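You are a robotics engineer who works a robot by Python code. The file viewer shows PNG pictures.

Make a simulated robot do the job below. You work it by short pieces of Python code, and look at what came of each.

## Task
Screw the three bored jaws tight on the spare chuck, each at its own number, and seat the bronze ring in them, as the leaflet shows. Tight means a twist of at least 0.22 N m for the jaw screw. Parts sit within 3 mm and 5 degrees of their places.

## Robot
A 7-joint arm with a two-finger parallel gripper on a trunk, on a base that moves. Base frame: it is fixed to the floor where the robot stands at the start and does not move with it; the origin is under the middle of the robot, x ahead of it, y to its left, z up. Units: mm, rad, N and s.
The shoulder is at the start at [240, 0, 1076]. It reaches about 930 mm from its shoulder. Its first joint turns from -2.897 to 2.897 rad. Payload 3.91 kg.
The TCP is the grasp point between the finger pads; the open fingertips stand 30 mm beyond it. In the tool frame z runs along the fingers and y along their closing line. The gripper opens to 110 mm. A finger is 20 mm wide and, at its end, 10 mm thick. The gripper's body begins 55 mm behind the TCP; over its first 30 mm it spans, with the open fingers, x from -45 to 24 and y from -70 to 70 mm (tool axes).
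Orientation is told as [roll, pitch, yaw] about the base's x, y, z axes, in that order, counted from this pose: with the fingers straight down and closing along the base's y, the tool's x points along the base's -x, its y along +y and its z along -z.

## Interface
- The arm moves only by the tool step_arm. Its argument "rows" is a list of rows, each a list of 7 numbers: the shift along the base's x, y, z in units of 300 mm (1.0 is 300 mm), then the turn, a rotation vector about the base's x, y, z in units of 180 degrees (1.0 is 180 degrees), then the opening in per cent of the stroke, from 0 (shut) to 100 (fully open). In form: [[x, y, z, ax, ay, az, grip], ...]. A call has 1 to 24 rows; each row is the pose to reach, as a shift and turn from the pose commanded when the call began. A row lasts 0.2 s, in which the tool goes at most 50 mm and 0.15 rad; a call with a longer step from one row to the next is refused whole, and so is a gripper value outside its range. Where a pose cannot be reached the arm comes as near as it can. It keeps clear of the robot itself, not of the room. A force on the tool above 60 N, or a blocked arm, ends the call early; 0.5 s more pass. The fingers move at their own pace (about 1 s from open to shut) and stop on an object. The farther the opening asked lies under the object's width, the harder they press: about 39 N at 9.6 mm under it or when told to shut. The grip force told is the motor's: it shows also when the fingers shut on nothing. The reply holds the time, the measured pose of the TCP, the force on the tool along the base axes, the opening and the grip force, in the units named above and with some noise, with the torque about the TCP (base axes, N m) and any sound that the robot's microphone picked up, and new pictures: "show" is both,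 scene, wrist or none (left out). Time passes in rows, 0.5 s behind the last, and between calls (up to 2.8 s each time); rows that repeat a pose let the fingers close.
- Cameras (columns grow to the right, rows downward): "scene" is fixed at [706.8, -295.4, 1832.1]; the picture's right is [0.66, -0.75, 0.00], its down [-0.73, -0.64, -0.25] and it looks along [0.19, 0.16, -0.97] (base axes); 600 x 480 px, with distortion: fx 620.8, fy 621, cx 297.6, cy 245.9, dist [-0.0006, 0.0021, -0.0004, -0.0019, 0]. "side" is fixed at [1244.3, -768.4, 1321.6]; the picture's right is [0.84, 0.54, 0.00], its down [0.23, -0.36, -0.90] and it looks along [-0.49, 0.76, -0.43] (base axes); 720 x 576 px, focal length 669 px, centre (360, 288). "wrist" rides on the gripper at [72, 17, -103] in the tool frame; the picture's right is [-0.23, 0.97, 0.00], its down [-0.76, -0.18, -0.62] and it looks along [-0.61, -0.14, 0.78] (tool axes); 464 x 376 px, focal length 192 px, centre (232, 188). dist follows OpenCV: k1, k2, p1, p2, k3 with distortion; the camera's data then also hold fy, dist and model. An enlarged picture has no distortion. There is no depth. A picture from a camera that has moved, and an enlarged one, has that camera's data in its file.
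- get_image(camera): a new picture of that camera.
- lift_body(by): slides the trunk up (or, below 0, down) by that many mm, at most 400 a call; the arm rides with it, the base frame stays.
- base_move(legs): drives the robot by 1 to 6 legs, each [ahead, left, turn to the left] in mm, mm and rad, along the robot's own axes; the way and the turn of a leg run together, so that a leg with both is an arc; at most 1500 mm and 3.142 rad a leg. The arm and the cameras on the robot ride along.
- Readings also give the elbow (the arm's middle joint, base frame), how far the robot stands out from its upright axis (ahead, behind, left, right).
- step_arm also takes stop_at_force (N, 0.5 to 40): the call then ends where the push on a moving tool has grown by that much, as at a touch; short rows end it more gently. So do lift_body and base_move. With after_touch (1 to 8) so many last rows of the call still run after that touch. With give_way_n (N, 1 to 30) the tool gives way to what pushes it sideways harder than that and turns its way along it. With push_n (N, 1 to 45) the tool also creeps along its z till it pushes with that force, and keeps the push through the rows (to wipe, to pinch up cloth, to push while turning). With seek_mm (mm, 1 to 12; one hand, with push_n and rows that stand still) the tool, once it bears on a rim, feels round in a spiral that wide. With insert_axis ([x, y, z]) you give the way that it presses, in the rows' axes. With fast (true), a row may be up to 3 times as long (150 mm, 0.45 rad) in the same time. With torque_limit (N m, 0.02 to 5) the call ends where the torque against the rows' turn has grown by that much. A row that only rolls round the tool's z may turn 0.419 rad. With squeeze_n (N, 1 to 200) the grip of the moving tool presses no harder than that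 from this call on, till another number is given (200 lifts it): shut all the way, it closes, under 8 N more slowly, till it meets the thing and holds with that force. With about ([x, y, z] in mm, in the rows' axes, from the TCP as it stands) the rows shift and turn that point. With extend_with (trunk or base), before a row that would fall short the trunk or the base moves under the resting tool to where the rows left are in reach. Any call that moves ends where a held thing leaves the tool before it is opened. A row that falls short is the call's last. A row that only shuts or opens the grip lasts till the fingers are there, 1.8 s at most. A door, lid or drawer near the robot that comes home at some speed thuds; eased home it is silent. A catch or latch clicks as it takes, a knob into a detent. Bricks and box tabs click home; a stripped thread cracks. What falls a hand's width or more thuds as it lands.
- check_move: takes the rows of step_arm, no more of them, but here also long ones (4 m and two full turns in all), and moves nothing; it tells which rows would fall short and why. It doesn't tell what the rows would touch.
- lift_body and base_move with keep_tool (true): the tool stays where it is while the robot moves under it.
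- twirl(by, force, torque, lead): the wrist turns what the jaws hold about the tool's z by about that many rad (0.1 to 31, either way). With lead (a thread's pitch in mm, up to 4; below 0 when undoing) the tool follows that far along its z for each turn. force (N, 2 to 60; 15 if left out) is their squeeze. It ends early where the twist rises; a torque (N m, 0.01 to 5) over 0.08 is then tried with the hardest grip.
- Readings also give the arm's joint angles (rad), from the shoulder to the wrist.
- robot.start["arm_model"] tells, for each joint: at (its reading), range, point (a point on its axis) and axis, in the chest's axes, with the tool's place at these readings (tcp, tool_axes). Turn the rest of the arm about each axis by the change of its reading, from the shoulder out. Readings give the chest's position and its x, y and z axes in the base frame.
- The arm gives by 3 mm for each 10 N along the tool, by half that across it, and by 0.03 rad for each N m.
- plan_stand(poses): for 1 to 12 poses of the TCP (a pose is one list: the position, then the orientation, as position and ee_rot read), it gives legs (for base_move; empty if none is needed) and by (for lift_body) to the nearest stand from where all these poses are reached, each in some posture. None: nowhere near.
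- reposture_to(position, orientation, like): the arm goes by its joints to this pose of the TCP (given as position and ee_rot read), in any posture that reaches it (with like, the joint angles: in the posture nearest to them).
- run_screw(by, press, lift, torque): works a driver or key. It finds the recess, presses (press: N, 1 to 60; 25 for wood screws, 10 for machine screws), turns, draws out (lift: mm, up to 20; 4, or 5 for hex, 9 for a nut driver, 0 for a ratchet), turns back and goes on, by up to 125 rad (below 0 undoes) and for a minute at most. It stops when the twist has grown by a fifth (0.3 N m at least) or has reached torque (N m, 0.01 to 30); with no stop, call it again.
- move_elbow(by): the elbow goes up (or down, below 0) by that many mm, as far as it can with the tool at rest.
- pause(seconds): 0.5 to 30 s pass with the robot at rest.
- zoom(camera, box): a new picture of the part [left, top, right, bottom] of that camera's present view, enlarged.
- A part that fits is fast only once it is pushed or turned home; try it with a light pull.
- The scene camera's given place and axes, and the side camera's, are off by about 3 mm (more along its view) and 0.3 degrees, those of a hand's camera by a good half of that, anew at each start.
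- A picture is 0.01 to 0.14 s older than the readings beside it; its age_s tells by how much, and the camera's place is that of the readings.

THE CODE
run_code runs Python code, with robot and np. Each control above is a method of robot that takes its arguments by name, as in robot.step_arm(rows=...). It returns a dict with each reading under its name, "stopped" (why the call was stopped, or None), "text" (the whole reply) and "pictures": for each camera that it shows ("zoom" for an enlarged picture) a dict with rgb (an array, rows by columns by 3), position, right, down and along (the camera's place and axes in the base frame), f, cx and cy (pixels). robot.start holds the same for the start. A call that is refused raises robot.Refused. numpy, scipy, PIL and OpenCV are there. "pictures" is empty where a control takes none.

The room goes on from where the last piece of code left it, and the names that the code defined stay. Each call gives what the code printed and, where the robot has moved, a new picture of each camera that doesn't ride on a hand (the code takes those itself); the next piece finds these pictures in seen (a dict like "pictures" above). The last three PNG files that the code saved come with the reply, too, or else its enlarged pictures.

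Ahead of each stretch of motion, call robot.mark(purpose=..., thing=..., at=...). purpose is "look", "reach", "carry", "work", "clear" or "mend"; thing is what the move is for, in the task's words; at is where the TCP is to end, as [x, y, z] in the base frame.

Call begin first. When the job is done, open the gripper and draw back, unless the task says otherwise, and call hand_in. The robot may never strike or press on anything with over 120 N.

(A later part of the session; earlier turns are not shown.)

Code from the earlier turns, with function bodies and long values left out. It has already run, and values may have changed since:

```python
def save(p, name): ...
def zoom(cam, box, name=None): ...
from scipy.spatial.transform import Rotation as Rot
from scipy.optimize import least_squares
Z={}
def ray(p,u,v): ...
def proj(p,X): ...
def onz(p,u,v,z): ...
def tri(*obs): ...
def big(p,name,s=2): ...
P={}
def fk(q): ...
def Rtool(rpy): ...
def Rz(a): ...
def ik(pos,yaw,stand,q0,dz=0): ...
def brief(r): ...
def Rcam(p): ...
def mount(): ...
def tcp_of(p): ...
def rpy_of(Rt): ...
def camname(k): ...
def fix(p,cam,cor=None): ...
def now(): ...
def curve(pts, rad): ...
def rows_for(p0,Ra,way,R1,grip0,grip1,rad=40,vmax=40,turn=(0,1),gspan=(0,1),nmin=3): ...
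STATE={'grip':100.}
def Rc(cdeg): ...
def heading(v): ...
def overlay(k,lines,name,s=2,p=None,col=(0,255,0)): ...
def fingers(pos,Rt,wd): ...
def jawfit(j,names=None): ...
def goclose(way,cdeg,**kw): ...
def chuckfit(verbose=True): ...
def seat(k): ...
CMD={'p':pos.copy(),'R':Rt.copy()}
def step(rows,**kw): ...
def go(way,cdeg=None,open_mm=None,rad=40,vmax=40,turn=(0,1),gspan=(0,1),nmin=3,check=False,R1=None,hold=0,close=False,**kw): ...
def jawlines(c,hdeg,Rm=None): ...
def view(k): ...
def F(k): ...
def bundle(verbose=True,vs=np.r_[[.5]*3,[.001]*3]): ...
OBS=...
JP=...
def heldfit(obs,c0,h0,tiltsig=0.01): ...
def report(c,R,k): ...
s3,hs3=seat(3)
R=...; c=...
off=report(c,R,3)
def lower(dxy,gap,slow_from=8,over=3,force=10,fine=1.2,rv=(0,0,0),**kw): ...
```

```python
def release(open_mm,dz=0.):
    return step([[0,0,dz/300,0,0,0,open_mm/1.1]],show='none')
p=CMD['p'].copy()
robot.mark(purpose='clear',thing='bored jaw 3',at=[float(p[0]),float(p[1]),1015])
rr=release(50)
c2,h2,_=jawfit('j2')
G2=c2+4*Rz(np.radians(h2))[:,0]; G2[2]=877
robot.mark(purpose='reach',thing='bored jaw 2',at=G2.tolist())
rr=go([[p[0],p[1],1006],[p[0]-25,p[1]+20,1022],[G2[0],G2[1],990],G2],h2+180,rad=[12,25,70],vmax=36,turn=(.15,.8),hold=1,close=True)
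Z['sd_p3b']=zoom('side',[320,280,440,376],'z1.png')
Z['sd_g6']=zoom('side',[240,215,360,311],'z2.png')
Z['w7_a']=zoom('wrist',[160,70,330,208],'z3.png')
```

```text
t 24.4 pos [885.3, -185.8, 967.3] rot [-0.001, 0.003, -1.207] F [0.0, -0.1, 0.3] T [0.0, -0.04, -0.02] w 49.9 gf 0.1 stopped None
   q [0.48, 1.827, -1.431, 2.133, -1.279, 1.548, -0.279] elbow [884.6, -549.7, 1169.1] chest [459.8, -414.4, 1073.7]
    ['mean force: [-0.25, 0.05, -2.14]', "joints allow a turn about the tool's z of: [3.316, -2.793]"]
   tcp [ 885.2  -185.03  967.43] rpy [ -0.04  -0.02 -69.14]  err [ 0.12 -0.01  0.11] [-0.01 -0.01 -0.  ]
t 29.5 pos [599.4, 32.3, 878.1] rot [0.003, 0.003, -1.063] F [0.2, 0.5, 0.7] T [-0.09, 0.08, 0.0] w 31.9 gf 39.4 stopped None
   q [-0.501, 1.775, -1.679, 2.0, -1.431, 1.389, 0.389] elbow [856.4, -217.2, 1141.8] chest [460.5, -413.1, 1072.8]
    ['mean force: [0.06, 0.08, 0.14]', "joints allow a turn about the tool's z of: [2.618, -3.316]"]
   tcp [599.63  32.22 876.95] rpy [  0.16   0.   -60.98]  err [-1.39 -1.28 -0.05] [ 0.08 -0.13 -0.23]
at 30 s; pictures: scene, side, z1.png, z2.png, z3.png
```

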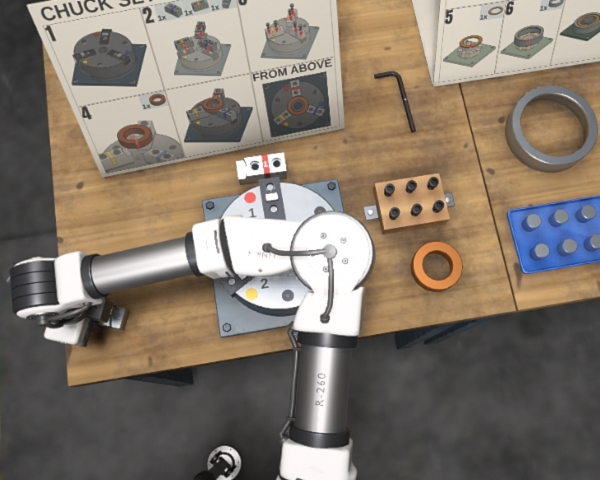

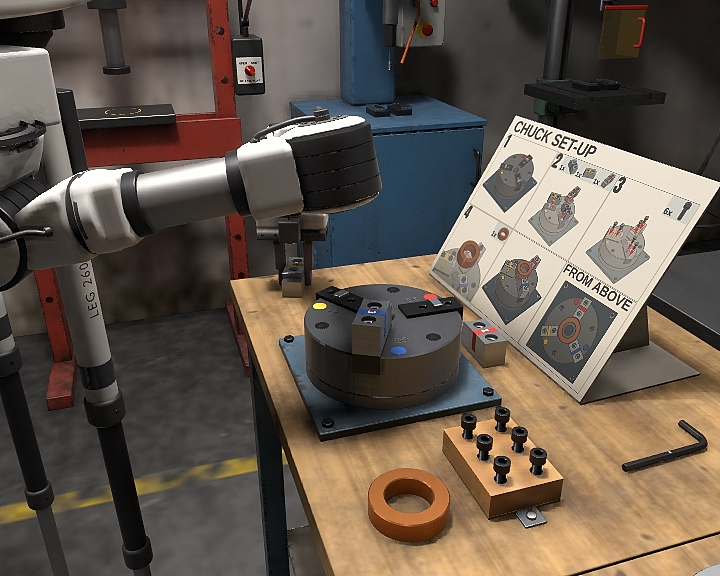

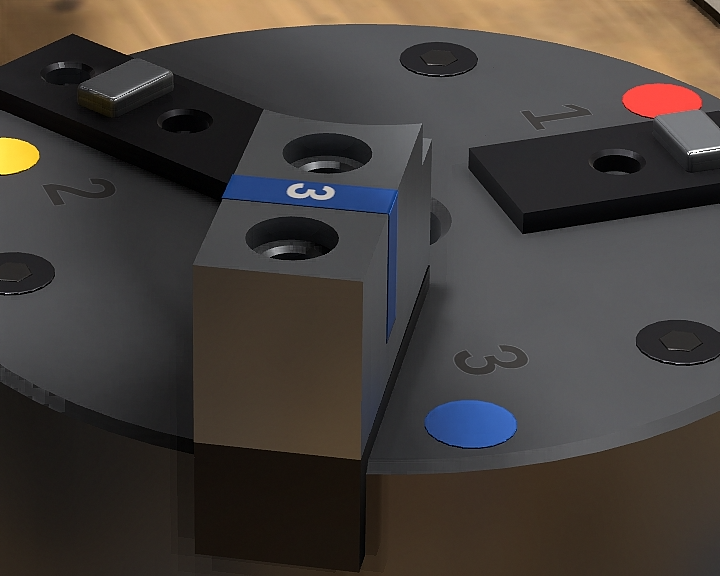

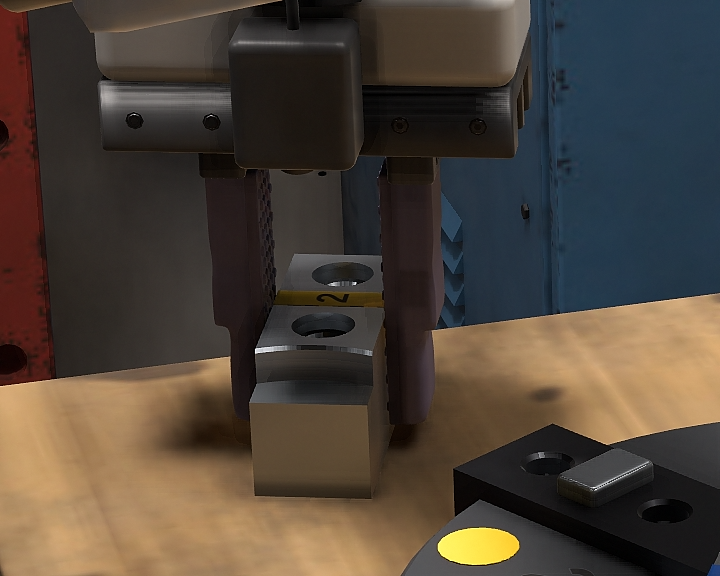

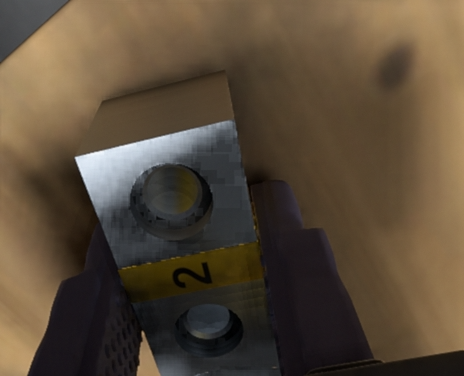

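```python
EASE={'lin':0.3}
def rows_for(p0,Ra,way,R1,grip0,grip1,rad=40,vmax=40,turn=(0,1),gspan=(0,1),nmin=3):
    pts,par=curve([p0]+list(way),rad)
    s=np.r_[0,np.cumsum(np.linalg.norm(np.diff(pts,axis=0),axis=1))]; L=max(s[-1],1e-6)
    rv=Rot.from_matrix(R1@Ra.T).as_rotvec(); k_=EASE['lin']
    for n in range(nmin,25):
        t=np.arange(1,n+1)/n; e=k_*t+(1-k_)*(0.5-0.5*np.cos(np.pi*t))
        xyz=np.stack([np.interp(e*L,s,pts[:,k]) for k in range(3)],1)-p0
        a=np.clip((e-turn[0])/(turn[1]-turn[0]),0,1); gg=np.clip((e-gspan[0])/(gspan[1]-gspan[0]),0,1)
        dmax=np.linalg.norm(np.diff(np.vstack([np.zeros(3),xyz]),axis=0),axis=1).max(); amax=np.diff(np.r_[0,a]).max()*np.linalg.norm(rv)
        if dmax<=vmax and amax<=0.14: break
    return [list(xyz[i]/300)+list(rv*a[i]/np.pi)+[float(grip0+(grip1-grip0)*gg[i])] for i in range(n)]
EASE['lin']=0.0
s2,hs2=seat(2)
T2=s2+4*Rz(np.radians(hs2))[:,0]
robot.mark(purpose='carry',thing='bored jaw 2',at=[float(T2[0]),float(T2[1]),967])
p=CMD['p']
rr=go([[p[0],p[1],998],[T2[0],T2[1],1000],[T2[0],T2[1],983]],hs2-180,rad=[70,16],turn=(.15,.9),vmax=23)
big(rr['pictures']['wrist'],'w.png')
Z['sd_h2']=zoom('side',[285,245,405,341],'z1.png')
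Z['w8_a']=zoom('wrist',[160,50,320,180],'z2.png')
```

```text
t 34.7 pos [792.3, -110.5, 983.4] rot [0.003, 0.004, -0.165] F [-0.1, 0.3, -5.7] T [-0.01, -0.02, -0.05] w 31.9 gf 39.5 stopped None
   q [0.183, 1.728, -1.328, 2.168, -1.302, 1.674, -0.97] elbow [918.2, -453.0, 1141.7] chest [460.4, -414.4, 1076.6]
    ["joints allow a turn about the tool's z of: [4.014, -2.094]"]
   tcp [ 792.46 -111.41  983.55] rpy [ 0.07  0.18 -9.41]  err [-0.4  -1.89  0.55] [ 0.1   0.17 -0.15]
at 35 s; pictures: scene, side, w.png, z1.png, z2.png
```

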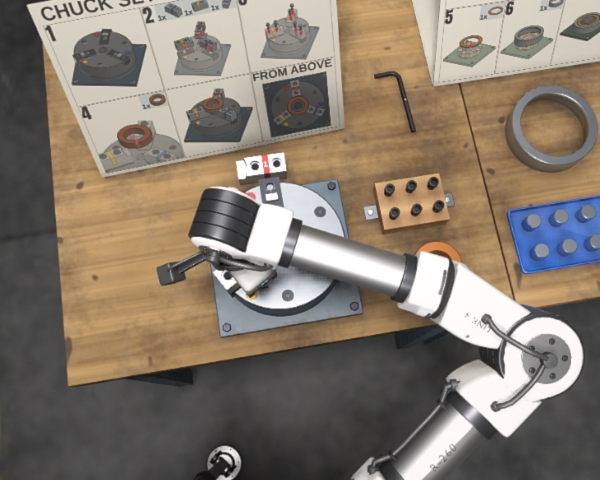

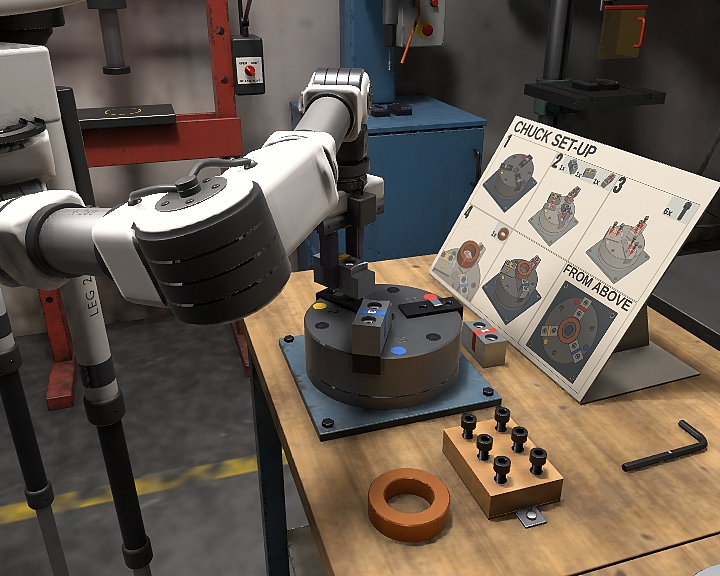

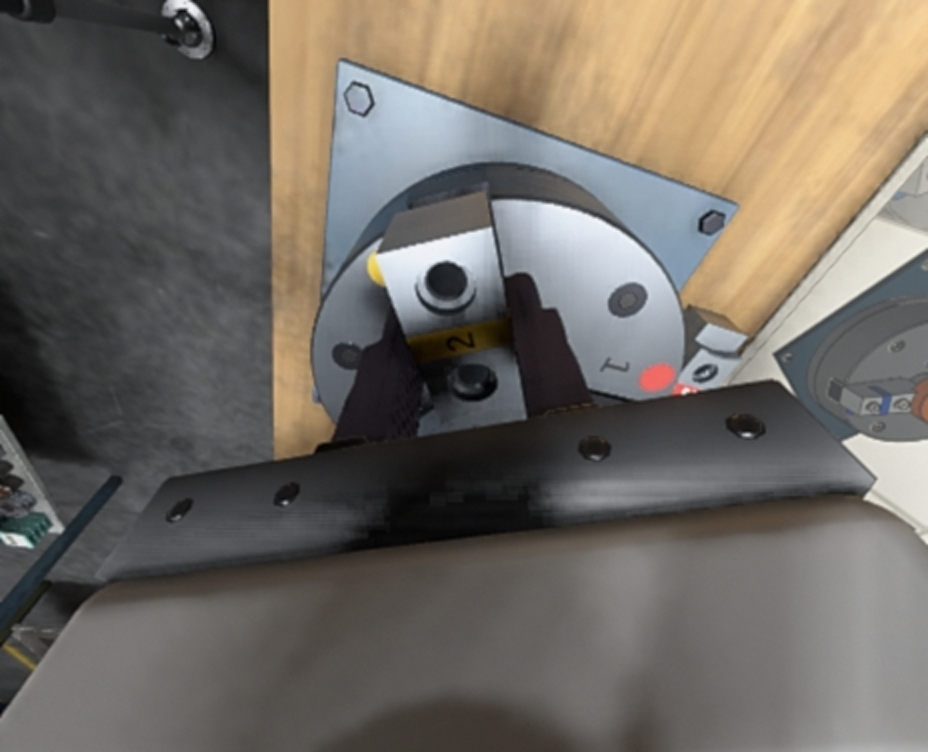

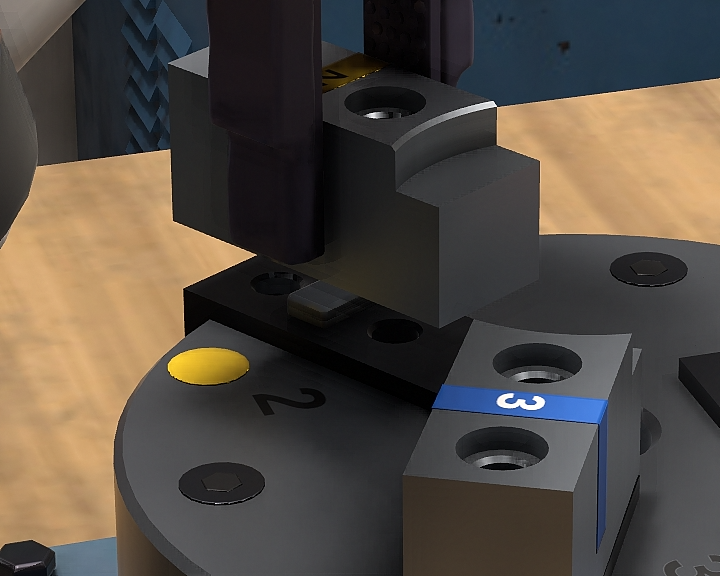

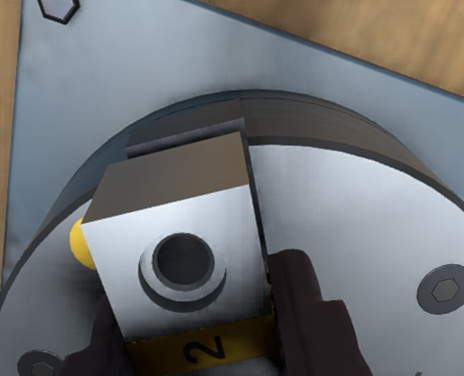

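```python
Z['w8_b']=zoom('wrist',[285,95,410,196],'z1.png')
OBS+=[('w8_a','m2_ob',126,147),('w8_a','m2_oa',243,118),('w8_a','cs_c',443,289),('sc_m2','cs_c',152,7),('sd_h2','cs_c',649,269)]
S=bundle(); CH=chuckfit()
s2,hs2=seat(2)
c,R=heldfit([('w8_a','ba',82,224),('w8_a','bb',248,185),('w8_a','bot_ba',108,165),('w8_a','bot_bb',240,131),('w8_a','hb',182,273),
 ('sd_h2','ba',168,63),('sd_h2','bot_ba',173,221),('sd_h2','sa',438,207),('sd_h2','sb',540,160),('sd_h2','bot_sa',439,328),('sd_h2','bot_sb',539,279),('sd_h2','hf',385,103)],s2+[0,0,56],hs2)
off=report(c,R,2)
pos,Rt=now(); print('jaw in tool',Rt.T@(c-pos))
```

```text
scene [-1.9   1.97  0.16] [-0.1  -0.01  0.07]
side [-0.9   1.15 -0.32] [ 0.13 -0.    0.03]
wrist [-0.27  1.91  1.96] [-0.07 -0.14  0.08]
w0 [-0.03  0.2  -0.16] [-0.02 -0.01 -0.01]
w1 [-0.21  0.69  0.79] [-0.01  0.01  0.01]
w2 [-0.59 -0.51 -0.34] [ 0.02 -0.02 -0.01]
w3 [-0.02 -0.47  0.09] [ 0.01 -0.08  0.04]
w5 [ 0.51 -0.24  0.12] [-0.    0.03 -0.01]
w8 [ 0.27  0.72 -0.29] [-0.02  0.03 -0.01]
rms 0.6252311400551189 big [('sd_j3', 'j3_ba', [-3.1, 0.5]), ('w5_c', 'blk_d', [-3.0, -0.7]), ('w5_c', 's2', [2.7, 0.2])]
chuck [ 860.79 -121.02  930.47] 50.71141412442453 [104.67  27.02  73.  ] rms 0.11370878512477924
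res [-1.7, -0.2, 0.6, -0.8, 1.1, -0.4, -0.4, 1.0, 0.1, 0.3, -0.1, -0.1, 0.2, -0.1, 0.5, 0.1, 0.1, 0.6, -0.2, 0.2, -0.0, 0.4, 0.2, -1.0]
bottom middle rel seat (inward,left,up) [-0.6  -1.8  17.04] rot deg (seat axes) [ 0.08  0.04 -0.24]
jaw in tool [ 4.59 -0.31 -1.96]
at 35 s; pictures: z1.png
```

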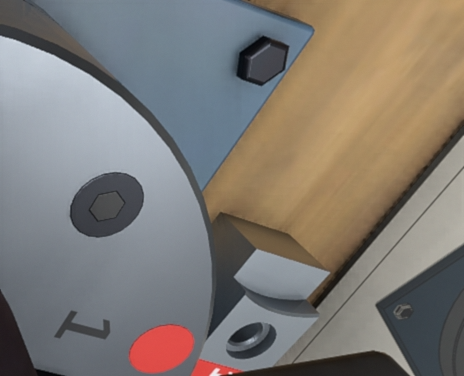

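```python
rr=lower(-off[:2],off[2],rv=(0,0,np.radians(0.24)))
Z['sd_p2']=zoom('side',[285,245,405,341],'z1.png')
Z['w9_a']=zoom('wrist',[160,50,320,180],'z2.png')
```

```text
t 37.6 pos [794.8, -109.4, 967.1] rot [0.003, 0.003, -0.165] F [1.4, 1.1, 2.0] T [-0.06, -0.24, 0.02] w 31.9 gf 39.0 stopped None
   q [0.182, 1.71, -1.368, 2.176, -1.34, 1.653, -0.967] elbow [916.5, -448.0, 1133.4] chest [460.2, -414.5, 1076.8]
    ["joints allow a turn about the tool's z of: [4.014, -2.094]"]
   tcp [ 794.64 -109.89  967.99] rpy [ 0.03  0.01 -9.45]  err [ 0.91 -2.04  5.03] [ 0.03  0.   -0.43]
at 38 s; pictures: scene, side, z1.png, z2.png
```

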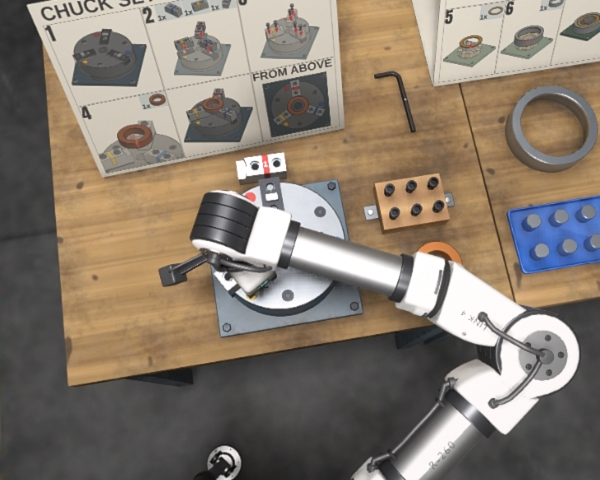

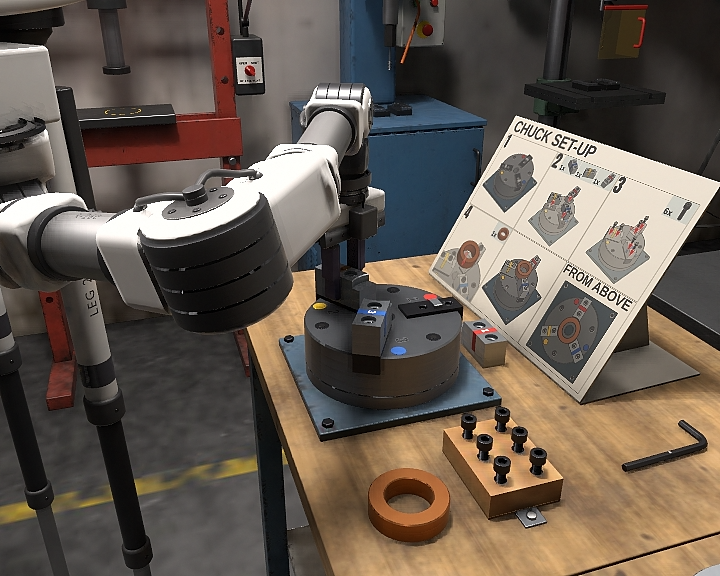

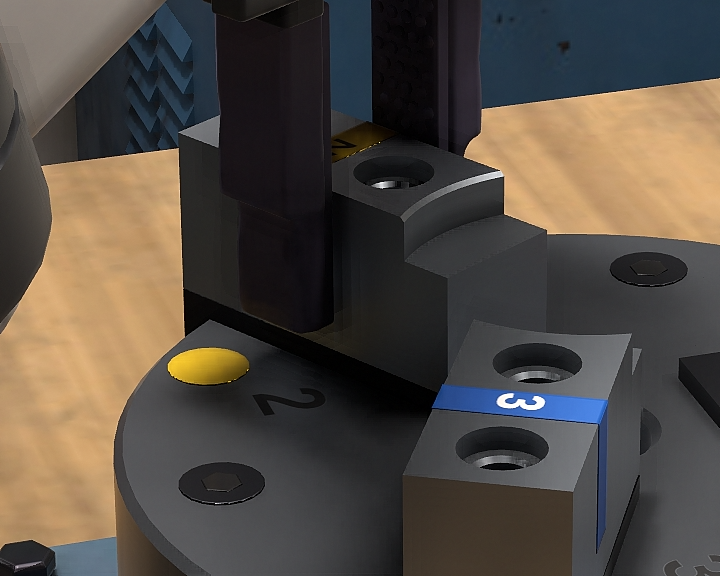

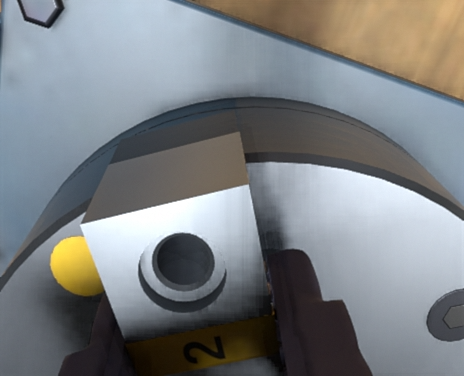

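```python
p=CMD['p'].copy()
robot.mark(purpose='clear',thing='bored jaw 2',at=[float(p[0]),float(p[1]),1015])
rr=release(46,dz=2.5)
CMD['p']=now()[0]*0.5+np.array(rr['position'])*0.5
p=CMD['p'].copy()
c1,h1,_=jawfit('j1')
G1=c1+4*Rz(np.radians(h1))[:,0]; G1[2]=881
print(G1,h1)
robot.mark(purpose='reach',thing='bored jaw 1',at=G1.tolist())
EASE['lin']=0.25
rr=go([[p[0],p[1],1006],[p[0]+25,p[1]+17,1020],[G1[0],G1[1],1005],[G1[0],G1[1],918]],h1,rad=[12,25,40],vmax=32,turn=(.15,.75))
big(rr['pictures']['wrist'],'w.png')
Z['sd_g7']=zoom('side',[415,250,535,346],'z1.png')
Z['w10_a']=zoom('wrist',[130,70,310,216],'z2.png')
```

```text
t 38.3 pos [793.6, -107.8, 964.5] rot [0.003, 0.001, -0.16] F [-0.1, -0.7, -0.1] T [0.01, -0.01, 0.0] w 45.9 gf 0.0 stopped None
   q [0.176, 1.71, -1.37, 2.175, -1.34, 1.653, -0.97] elbow [917.0, -445.2, 1134.5] chest [460.1, -414.6, 1076.6]
    ["joints allow a turn about the tool's z of: [4.014, -2.094]"]
   tcp [ 791.87 -108.72  965.53] rpy [ 0.03 -0.03 -9.13]  err [-1.86 -0.87  0.08] [ 0.02 -0.04 -0.11]
[951.96  -2.7  881.  ] 139.57739132289697
t 41.6 pos [952.7, -3.0, 918.4] rot [0.001, 0.006, -0.706] F [0.0, -0.1, 0.3] T [-0.02, -0.01, 0.0] w 45.9 gf 0.0 stopped None
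   q [-0.054, 1.681, -1.564, 1.522, -1.459, 1.578, -0.869] elbow [918.1, -365.8, 1115.7] chest [460.1, -414.6, 1076.6]
    ["joints allow a turn about the tool's z of: [4.014, -2.094]"]
   tcp [951.66  -3.24 918.94] rpy [  0.02   0.2  -40.5 ]  err [-0.3  -0.54  0.94] [ 0.15  0.13 -0.08]
at 42 s; pictures: scene, side, w.png, z1.png, z2.png
```

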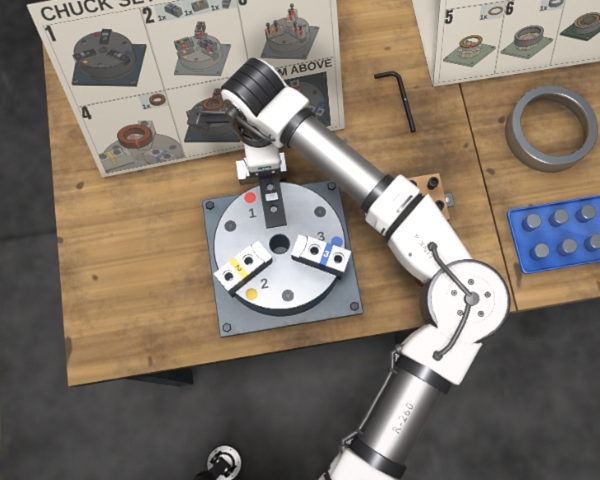

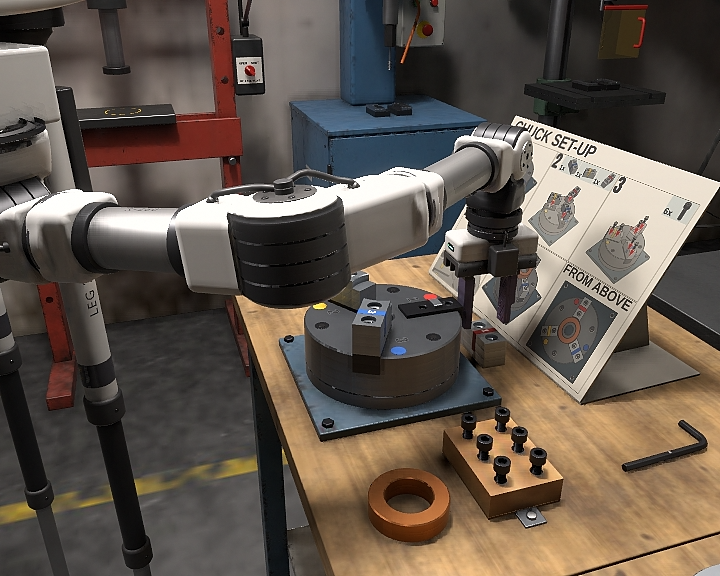

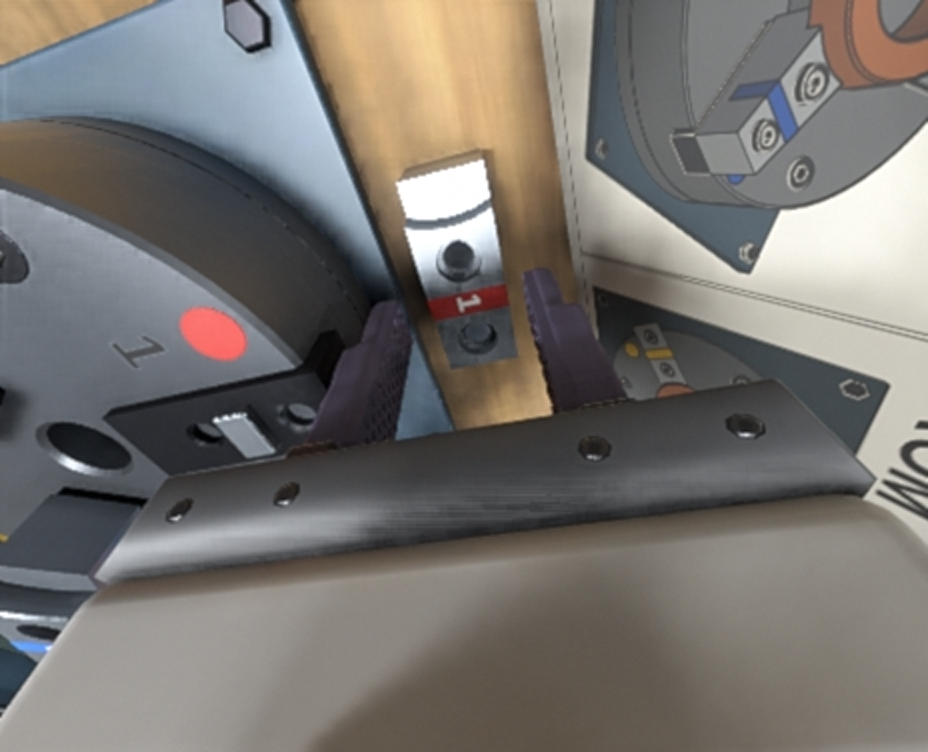

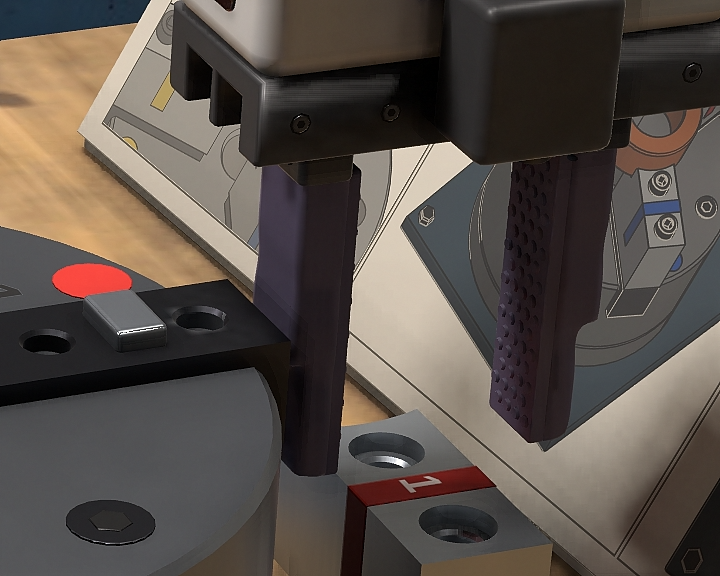

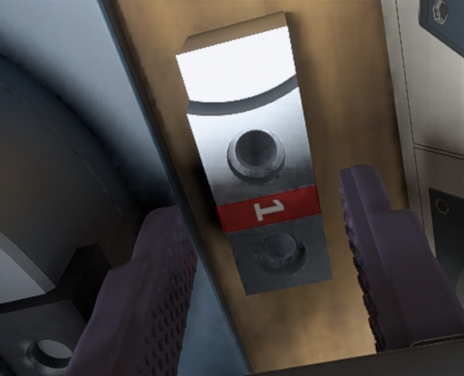

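```python
pos,Rt=now()
def box(x0,x1,y0,y1,z): return np.array([[x0,y0,z],[x1,y0,z],[x1,y1,z],[x0,y1,z],[x0,y0,z]],float)@Rt.T+pos
overlay('sd_g7',fingers(pos,Rt,46)+[box(-24,24,-57,57,-57),(box(-45,24,-70,70,-55),(255,0,0))],'z1.png',s=1.5)
Z['sc_p2']=zoom('scene',[205,225,305,305],'z2.png')
Z['sc_p3']=zoom('scene',[262,215,362,295],'z3.png')
```

```text
at 42 s; pictures: z1.png, z2.png, z3.png
```

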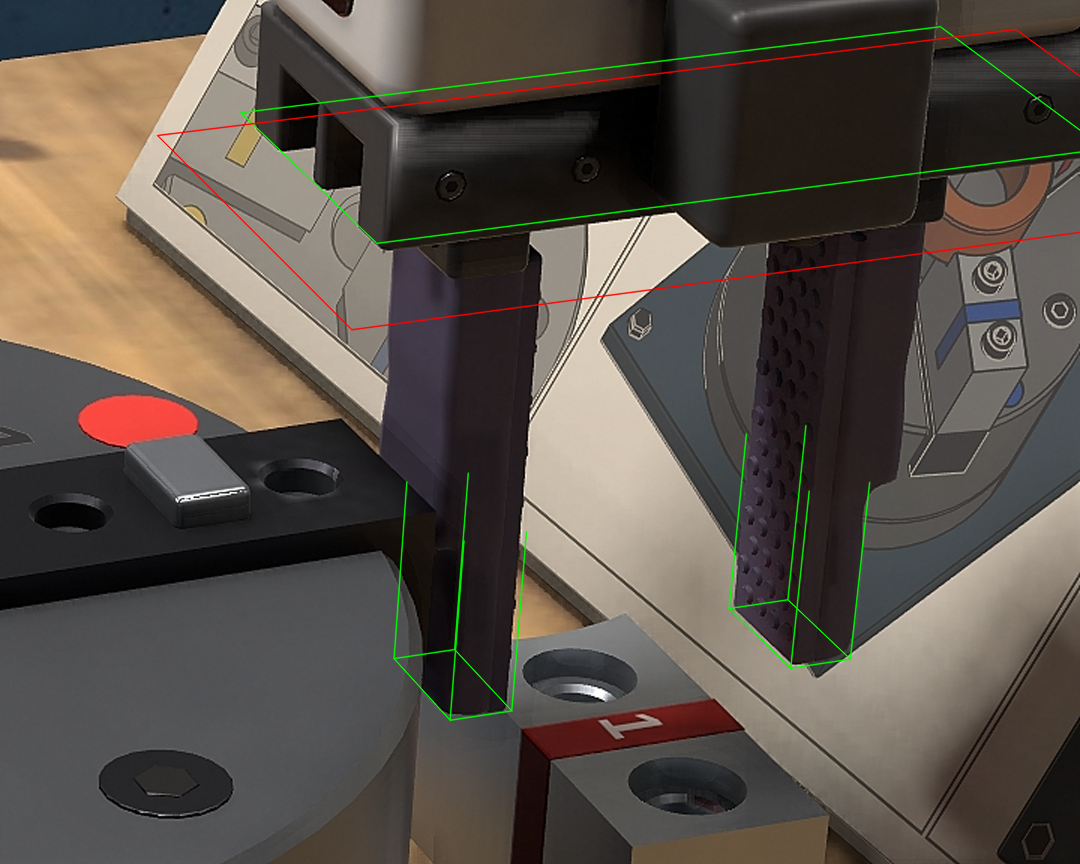

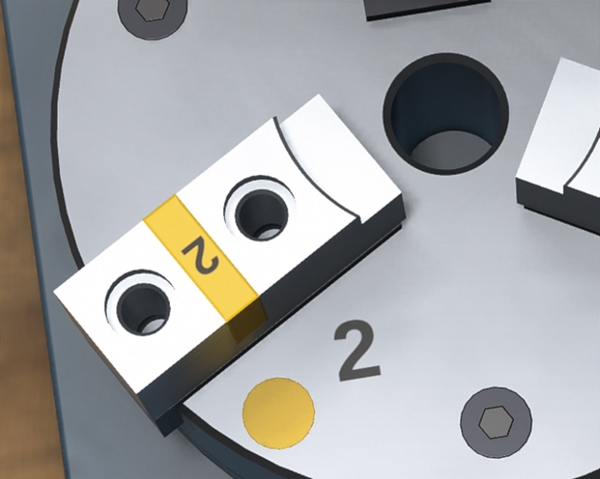

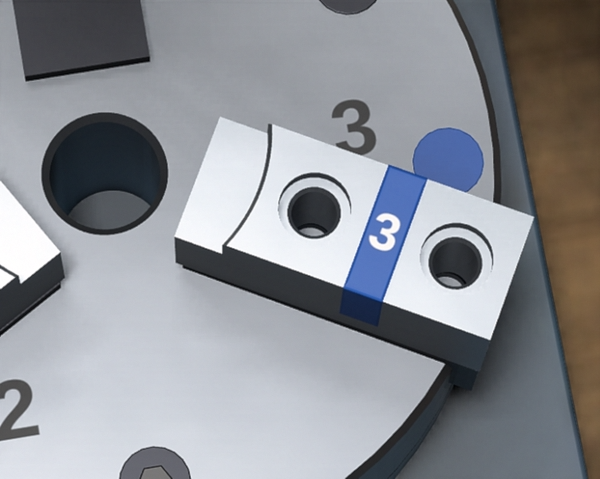

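```python
from scipy.interpolate import CubicHermiteSpline
G1[2]=880
rr=go([G1],vmax=11,hold=1,close=True)
assert rr['stopped'] is None and 30<rr['gripper_width']<33
s1,hs1=seat(1)
T1=s1+4*Rz(np.radians(hs1))[:,0]
robot.mark(purpose='carry',thing='bored jaw 1',at=[float(T1[0]),float(T1[1]),970])
p=CMD['p'].copy()
pts,_=curve([p,[p[0],p[1],992],[T1[0],T1[1],987]],18)
s=np.r_[0,np.cumsum(np.linalg.norm(np.diff(pts,axis=0),axis=1))]
sp=CubicHermiteSpline([0,10,24],[0,102,s[-1]],[0,11,0])
rv=Rot.from_matrix(Rc(hs1)@CMD['R'].T).as_rotvec()
wt=np.r_[np.zeros(10),.45,.8,np.ones(10),.8,.4]; a=np.cumsum(wt)/wt.sum()
rows=[list((np.array([np.interp(sp(t),s,pts[:,k]) for k in range(3)])-p)/300)+list(rv*a[t-1]/np.pi)+[0.] for t in range(1,25)]
print(np.round(np.array(rows)[:,2]*300+p[2]),np.diff(a).max()*np.linalg.norm(rv))
rr=step(rows)
big(rr['pictures']['wrist'],'w.png')
Z['sd_h1']=zoom('side',[365,245,485,341],'z1.png')
Z['w11_a']=zoom('wrist',[140,20,330,174],'z2.png')
```

```text
t 44.0 pos [952.2, -2.1, 879.3] rot [-0.001, 0.004, -0.706] F [-0.1, -0.2, 1.3] T [-0.1, 0.03, -0.02] w 32.0 gf 39.5 stopped None
   q [-0.056, 1.634, -1.613, 1.525, -1.503, 1.529, -0.866] elbow [920.5, -360.2, 1095.8] chest [460.2, -414.6, 1076.6]
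    ['mean force: [-0.01, 0.0, 0.17]', "joints allow a turn about the tool's z of: [3.84, -2.094]"]
   tcp [952.15  -2.97 882.16] rpy [ -0.03   0.12 -40.45]  err [ 0.19 -0.27  2.16] [ 0.05  0.11 -0.03]
[882. 887. 895. 905. 917. 930. 944. 957. 970. 982. 990. 991. 990. 990. 989. 989. 988. 988. 988. 987. 987. 987. 987. 987.] 0.12775813321078253
t 49.2 pos [903.8, -69.2, 987.5] rot [0.001, 0.004, 0.887] F [-0.8, 0.0, -4.9] T [0.0, -0.01, -0.02] w 32.0 gf 39.2 stopped None
   q [0.119, 1.738, -1.393, 1.796, -1.363, 1.705, -2.332] elbow [915.6, -426.3, 1137.1] chest [460.8, -415.1, 1071.0]
    ["joints allow a turn about the tool's z of: [5.411, -0.698]"]
   tcp [905.45 -68.79 987.9 ] rpy [ 0.09  0.14 50.76]  err [ 0.96 -1.17  0.9 ] [-0.05  0.15  0.05]
at 49 s; pictures: scene, side, w.png, z1.png, z2.png
```

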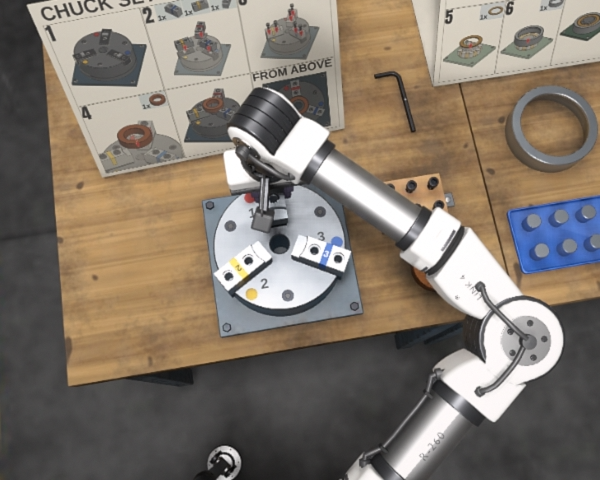

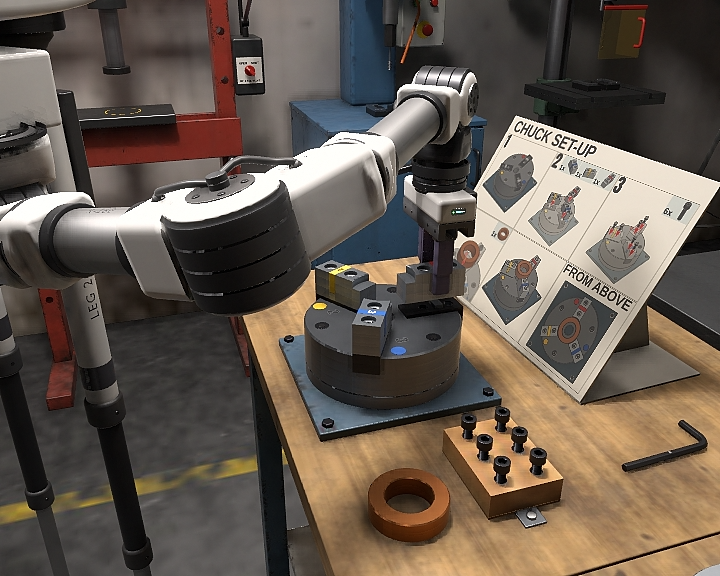

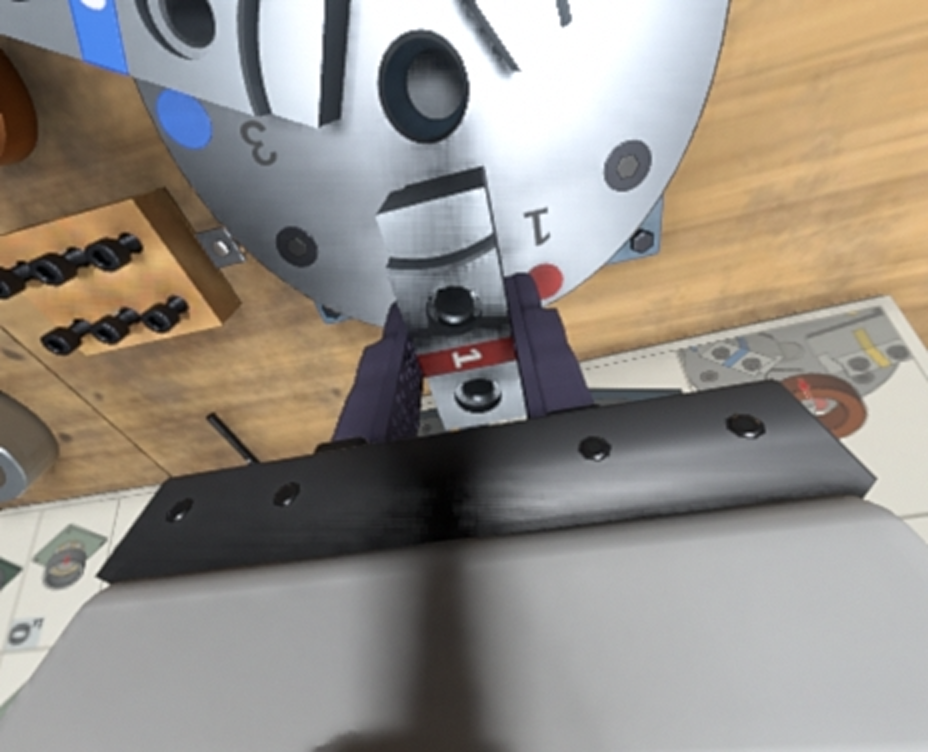

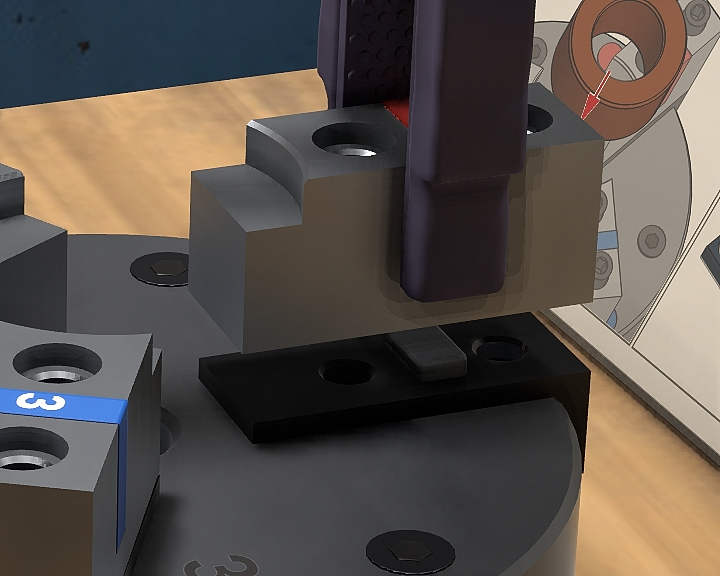

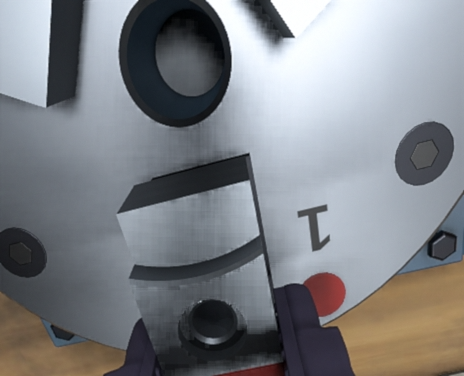

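```python
Z['w11_d']=zoom('wrist',[175,70,275,151],'z1.png')
Z['w11_b']=zoom('wrist',[60,30,180,127],'z2.png')
Z['w11_c']=zoom('wrist',[0,88,125,189],'z3.png')
```

```text
at 49 s; pictures: z1.png, z2.png, z3.png
```

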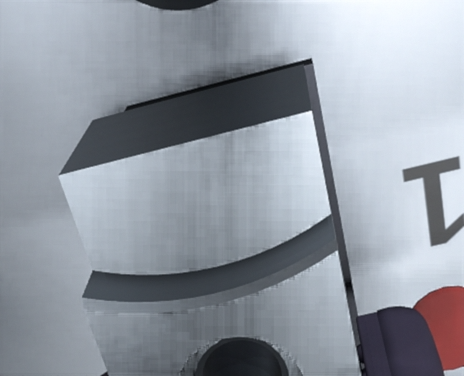

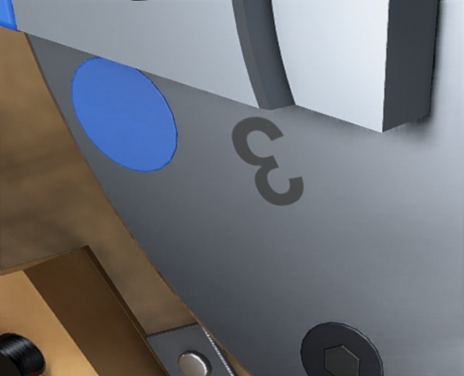

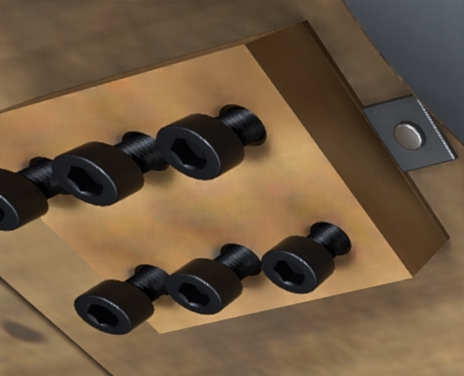

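```python
OBS+=[('w11_b','blue',124,114),('w11_b','cs_b',342,361),('w11_a','cs_c',424,153),('w11_d','m1_iL',312,63),
('w11_c','blk_a',246,44),('w11_c','blk_c',413,276),('w11_c','blk_d',160,333),('w11_c','s3',188,152),('w11_c','s4',85,180),('w11_c','s0',289,272),('w11_c','s1',193,294),('w11_c','s2',103,313)]
S=bundle(); CH=chuckfit()
s1,hs1=seat(1)
c,R=heldfit([('w11_d','sb',58,175),('w11_d','sa',312,111),('w11_d','bot_sb',93,120),('w11_d','bot_sa',304,65),
 ('sd_h1','sb',246,232),('sd_h1','sa',191,171),('sd_h1','bot_sb',243,353),('sd_h1','bot_sa',189,288),('sd_h1','bb',604,141),('sd_h1','bot_bb',593,302),('sd_h1','hf',354,138)],s1+[0,0,56],hs1)
off=report(c,R,1)
pos,Rt=now(); print('jaw in tool',Rt.T@(c-pos))
```

```text
scene [-1.84  1.74 -0.12] [-0.1  -0.02  0.08]
side [-0.72  1.15 -0.68] [0.13 0.01 0.04]
wrist [0.04 1.63 1.77] [-0.09 -0.14  0.06]
w0 [ 0.04  0.4  -0.08] [-0.03 -0.01  0.01]
w1 [-0.24  0.64  0.72] [-0.01  0.    0.02]
w11 [ 0.07 -0.3  -0.04] [ 0.01  0.02 -0.04]
w2 [-0.62 -0.56 -0.37] [ 0.02 -0.02 -0.01]
w3 [-0.03 -0.5   0.02] [ 0.02 -0.08  0.05]
w5 [ 0.45 -0.21  0.15] [-0.    0.03 -0.01]
w8 [ 0.3   0.99 -0.22] [-0.03  0.03 -0.01]
rms 0.6447730788675372 big [('sd_j3', 'j3_ba', [-3.1, 0.5]), ('sd_blk', 'blk_d', [2.9, -1.3])]
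chuck [ 861.   -120.75  930.44] 50.70091598272863 [104.72  27.07  73.04] rms 0.11524033904332331
res [-0.1, -1.2, 0.3, -1.3, -0.1, -2.3, 0.8, -2.4, 2.7, -0.8, 1.8, -1.0, 1.2, 0.5, 0.2, 1.2, 3.0, -2.4, 1.3, 0.1, 1.8, 0.4]
bottom middle rel seat (inward,left,up) [ 1.14  1.19 17.41] rot deg (seat axes) [-0.25 -0.15  0.07]
jaw in tool [-3.64  0.12  2.04]
at 49 s; pictures: none, as the robot has not moved
```

```python
rr=lower(-off[:2],off[2])
Z['sd_p1']=zoom('side',[365,245,485,341],'z1.png')
Z['w12_d']=zoom('wrist',[175,70,275,151],'z2.png')
```

```text
t 52.0 pos [905.3, -66.8, 968.8] rot [0.0, 0.004, 0.886] F [-0.6, 0.8, 0.7] T [-0.14, 0.05, -0.01] w 32.0 gf 39.2 stopped None
   q [0.115, 1.717, -1.421, 1.803, -1.389, 1.684, -2.327] elbow [918.1, -427.2, 1127.1] chest [460.4, -415.4, 1071.2]
    ["joints allow a turn about the tool's z of: [5.411, -0.698]"]
   tcp [904.74 -67.03 971.75] rpy [-0.17  0.16 50.56]  err [ 0.45 -1.04  5.16] [-0.24 -0.03 -0.15]
at 52 s; pictures: scene, side, z1.png, z2.png
```

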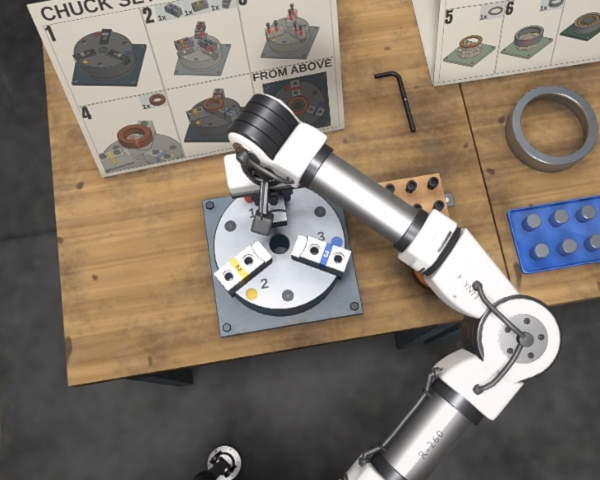

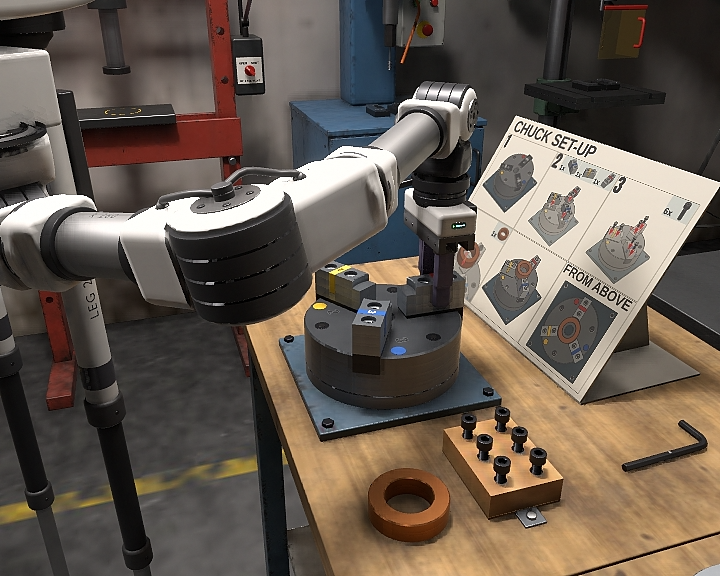

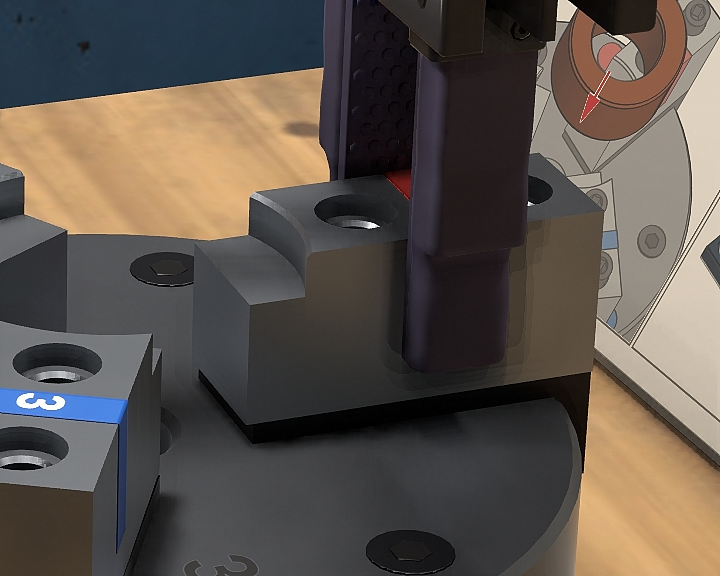

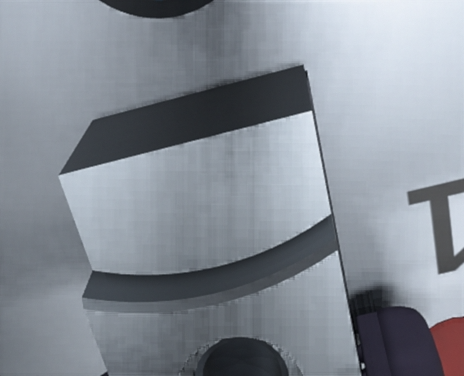

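```python
for i in range(6): print(i,P[f's{i}'],S[f's{i}'])
p=CMD['p'].copy()
robot.mark(purpose='clear',thing='bored jaw 1',at=[float(p[0]),float(p[1]),1012])
rr=release(46,dz=2.0)
p=CMD['p'].copy()
sp_=P['s0']
robot.mark(purpose='reach',thing='jaw screw',at=[float(sp_[0]),float(sp_[1]),916])
rr=go([[p[0],p[1],1007],[p[0]+25,p[1]-20,1020],[sp_[0],sp_[1],995],[sp_[0],sp_[1],934]],141,28,rad=[10,22,45],vmax=30,turn=(.16,.9),gspan=(.25,.7))
big(rr['pictures']['wrist'],'w.png')
Z['sd_s0']=zoom('side',[443,365,563,461],'z1.png')
Z['w13_a']=zoom('wrist',[170,95,300,200],'z2.png')
```

```text
0 [1051.25 -185.94  893.38] [0.55 0.5  1.45]
1 [1079.25 -208.86  893.45] [0.6  0.54 1.44]
2 [1107.05 -231.49  893.42] [0.64 0.58 1.45]
3 [1026.12 -216.99  893.55] [0.54 0.51 1.43]
4 [1054.02 -239.74  893.55] [0.58 0.55 1.43]
5 [1081.81 -262.52  893.63] [0.63 0.62 1.44]
t 52.8 pos [904.7, -67.6, 969.7] rot [0.0, 0.004, 0.886] F [-0.3, 0.0, -0.8] T [0.01, -0.02, 0.0] w 46.0 gf 0.0 stopped None
   q [0.115, 1.716, -1.422, 1.805, -1.391, 1.682, -2.327] elbow [918.1, -427.2, 1127.1] chest [460.4, -415.4, 1071.1]
    ["joints allow a turn about the tool's z of: [5.411, -0.698]"]
   tcp [905.05 -66.67 970.06] rpy [-0.07  0.13 50.54]  err [ 0.76 -0.69  1.48] [-0.14  0.03 -0.17]
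t 57.6 pos [1052.5, -187.1, 934.6] rot [-0.003, 0.004, -0.68] F [0.4, -0.9, -0.3] T [-0.02, -0.01, 0.02] w 28.2 gf 0.1 stopped None
   q [0.377, 1.737, -1.553, 1.623, -1.398, 1.58, -1.225] elbow [901.1, -516.5, 1133.3] chest [460.5, -415.3, 1071.1]
    ["joints allow a turn about the tool's z of: [4.363, -1.745]"]
   tcp [1050.98 -188.03  937.54] rpy [ -0.2    0.26 -38.89]  err [-0.27 -2.1   3.54] [0.01 0.33 0.11]
at 58 s; pictures: scene, side, w.png, z1.png, z2.png
```

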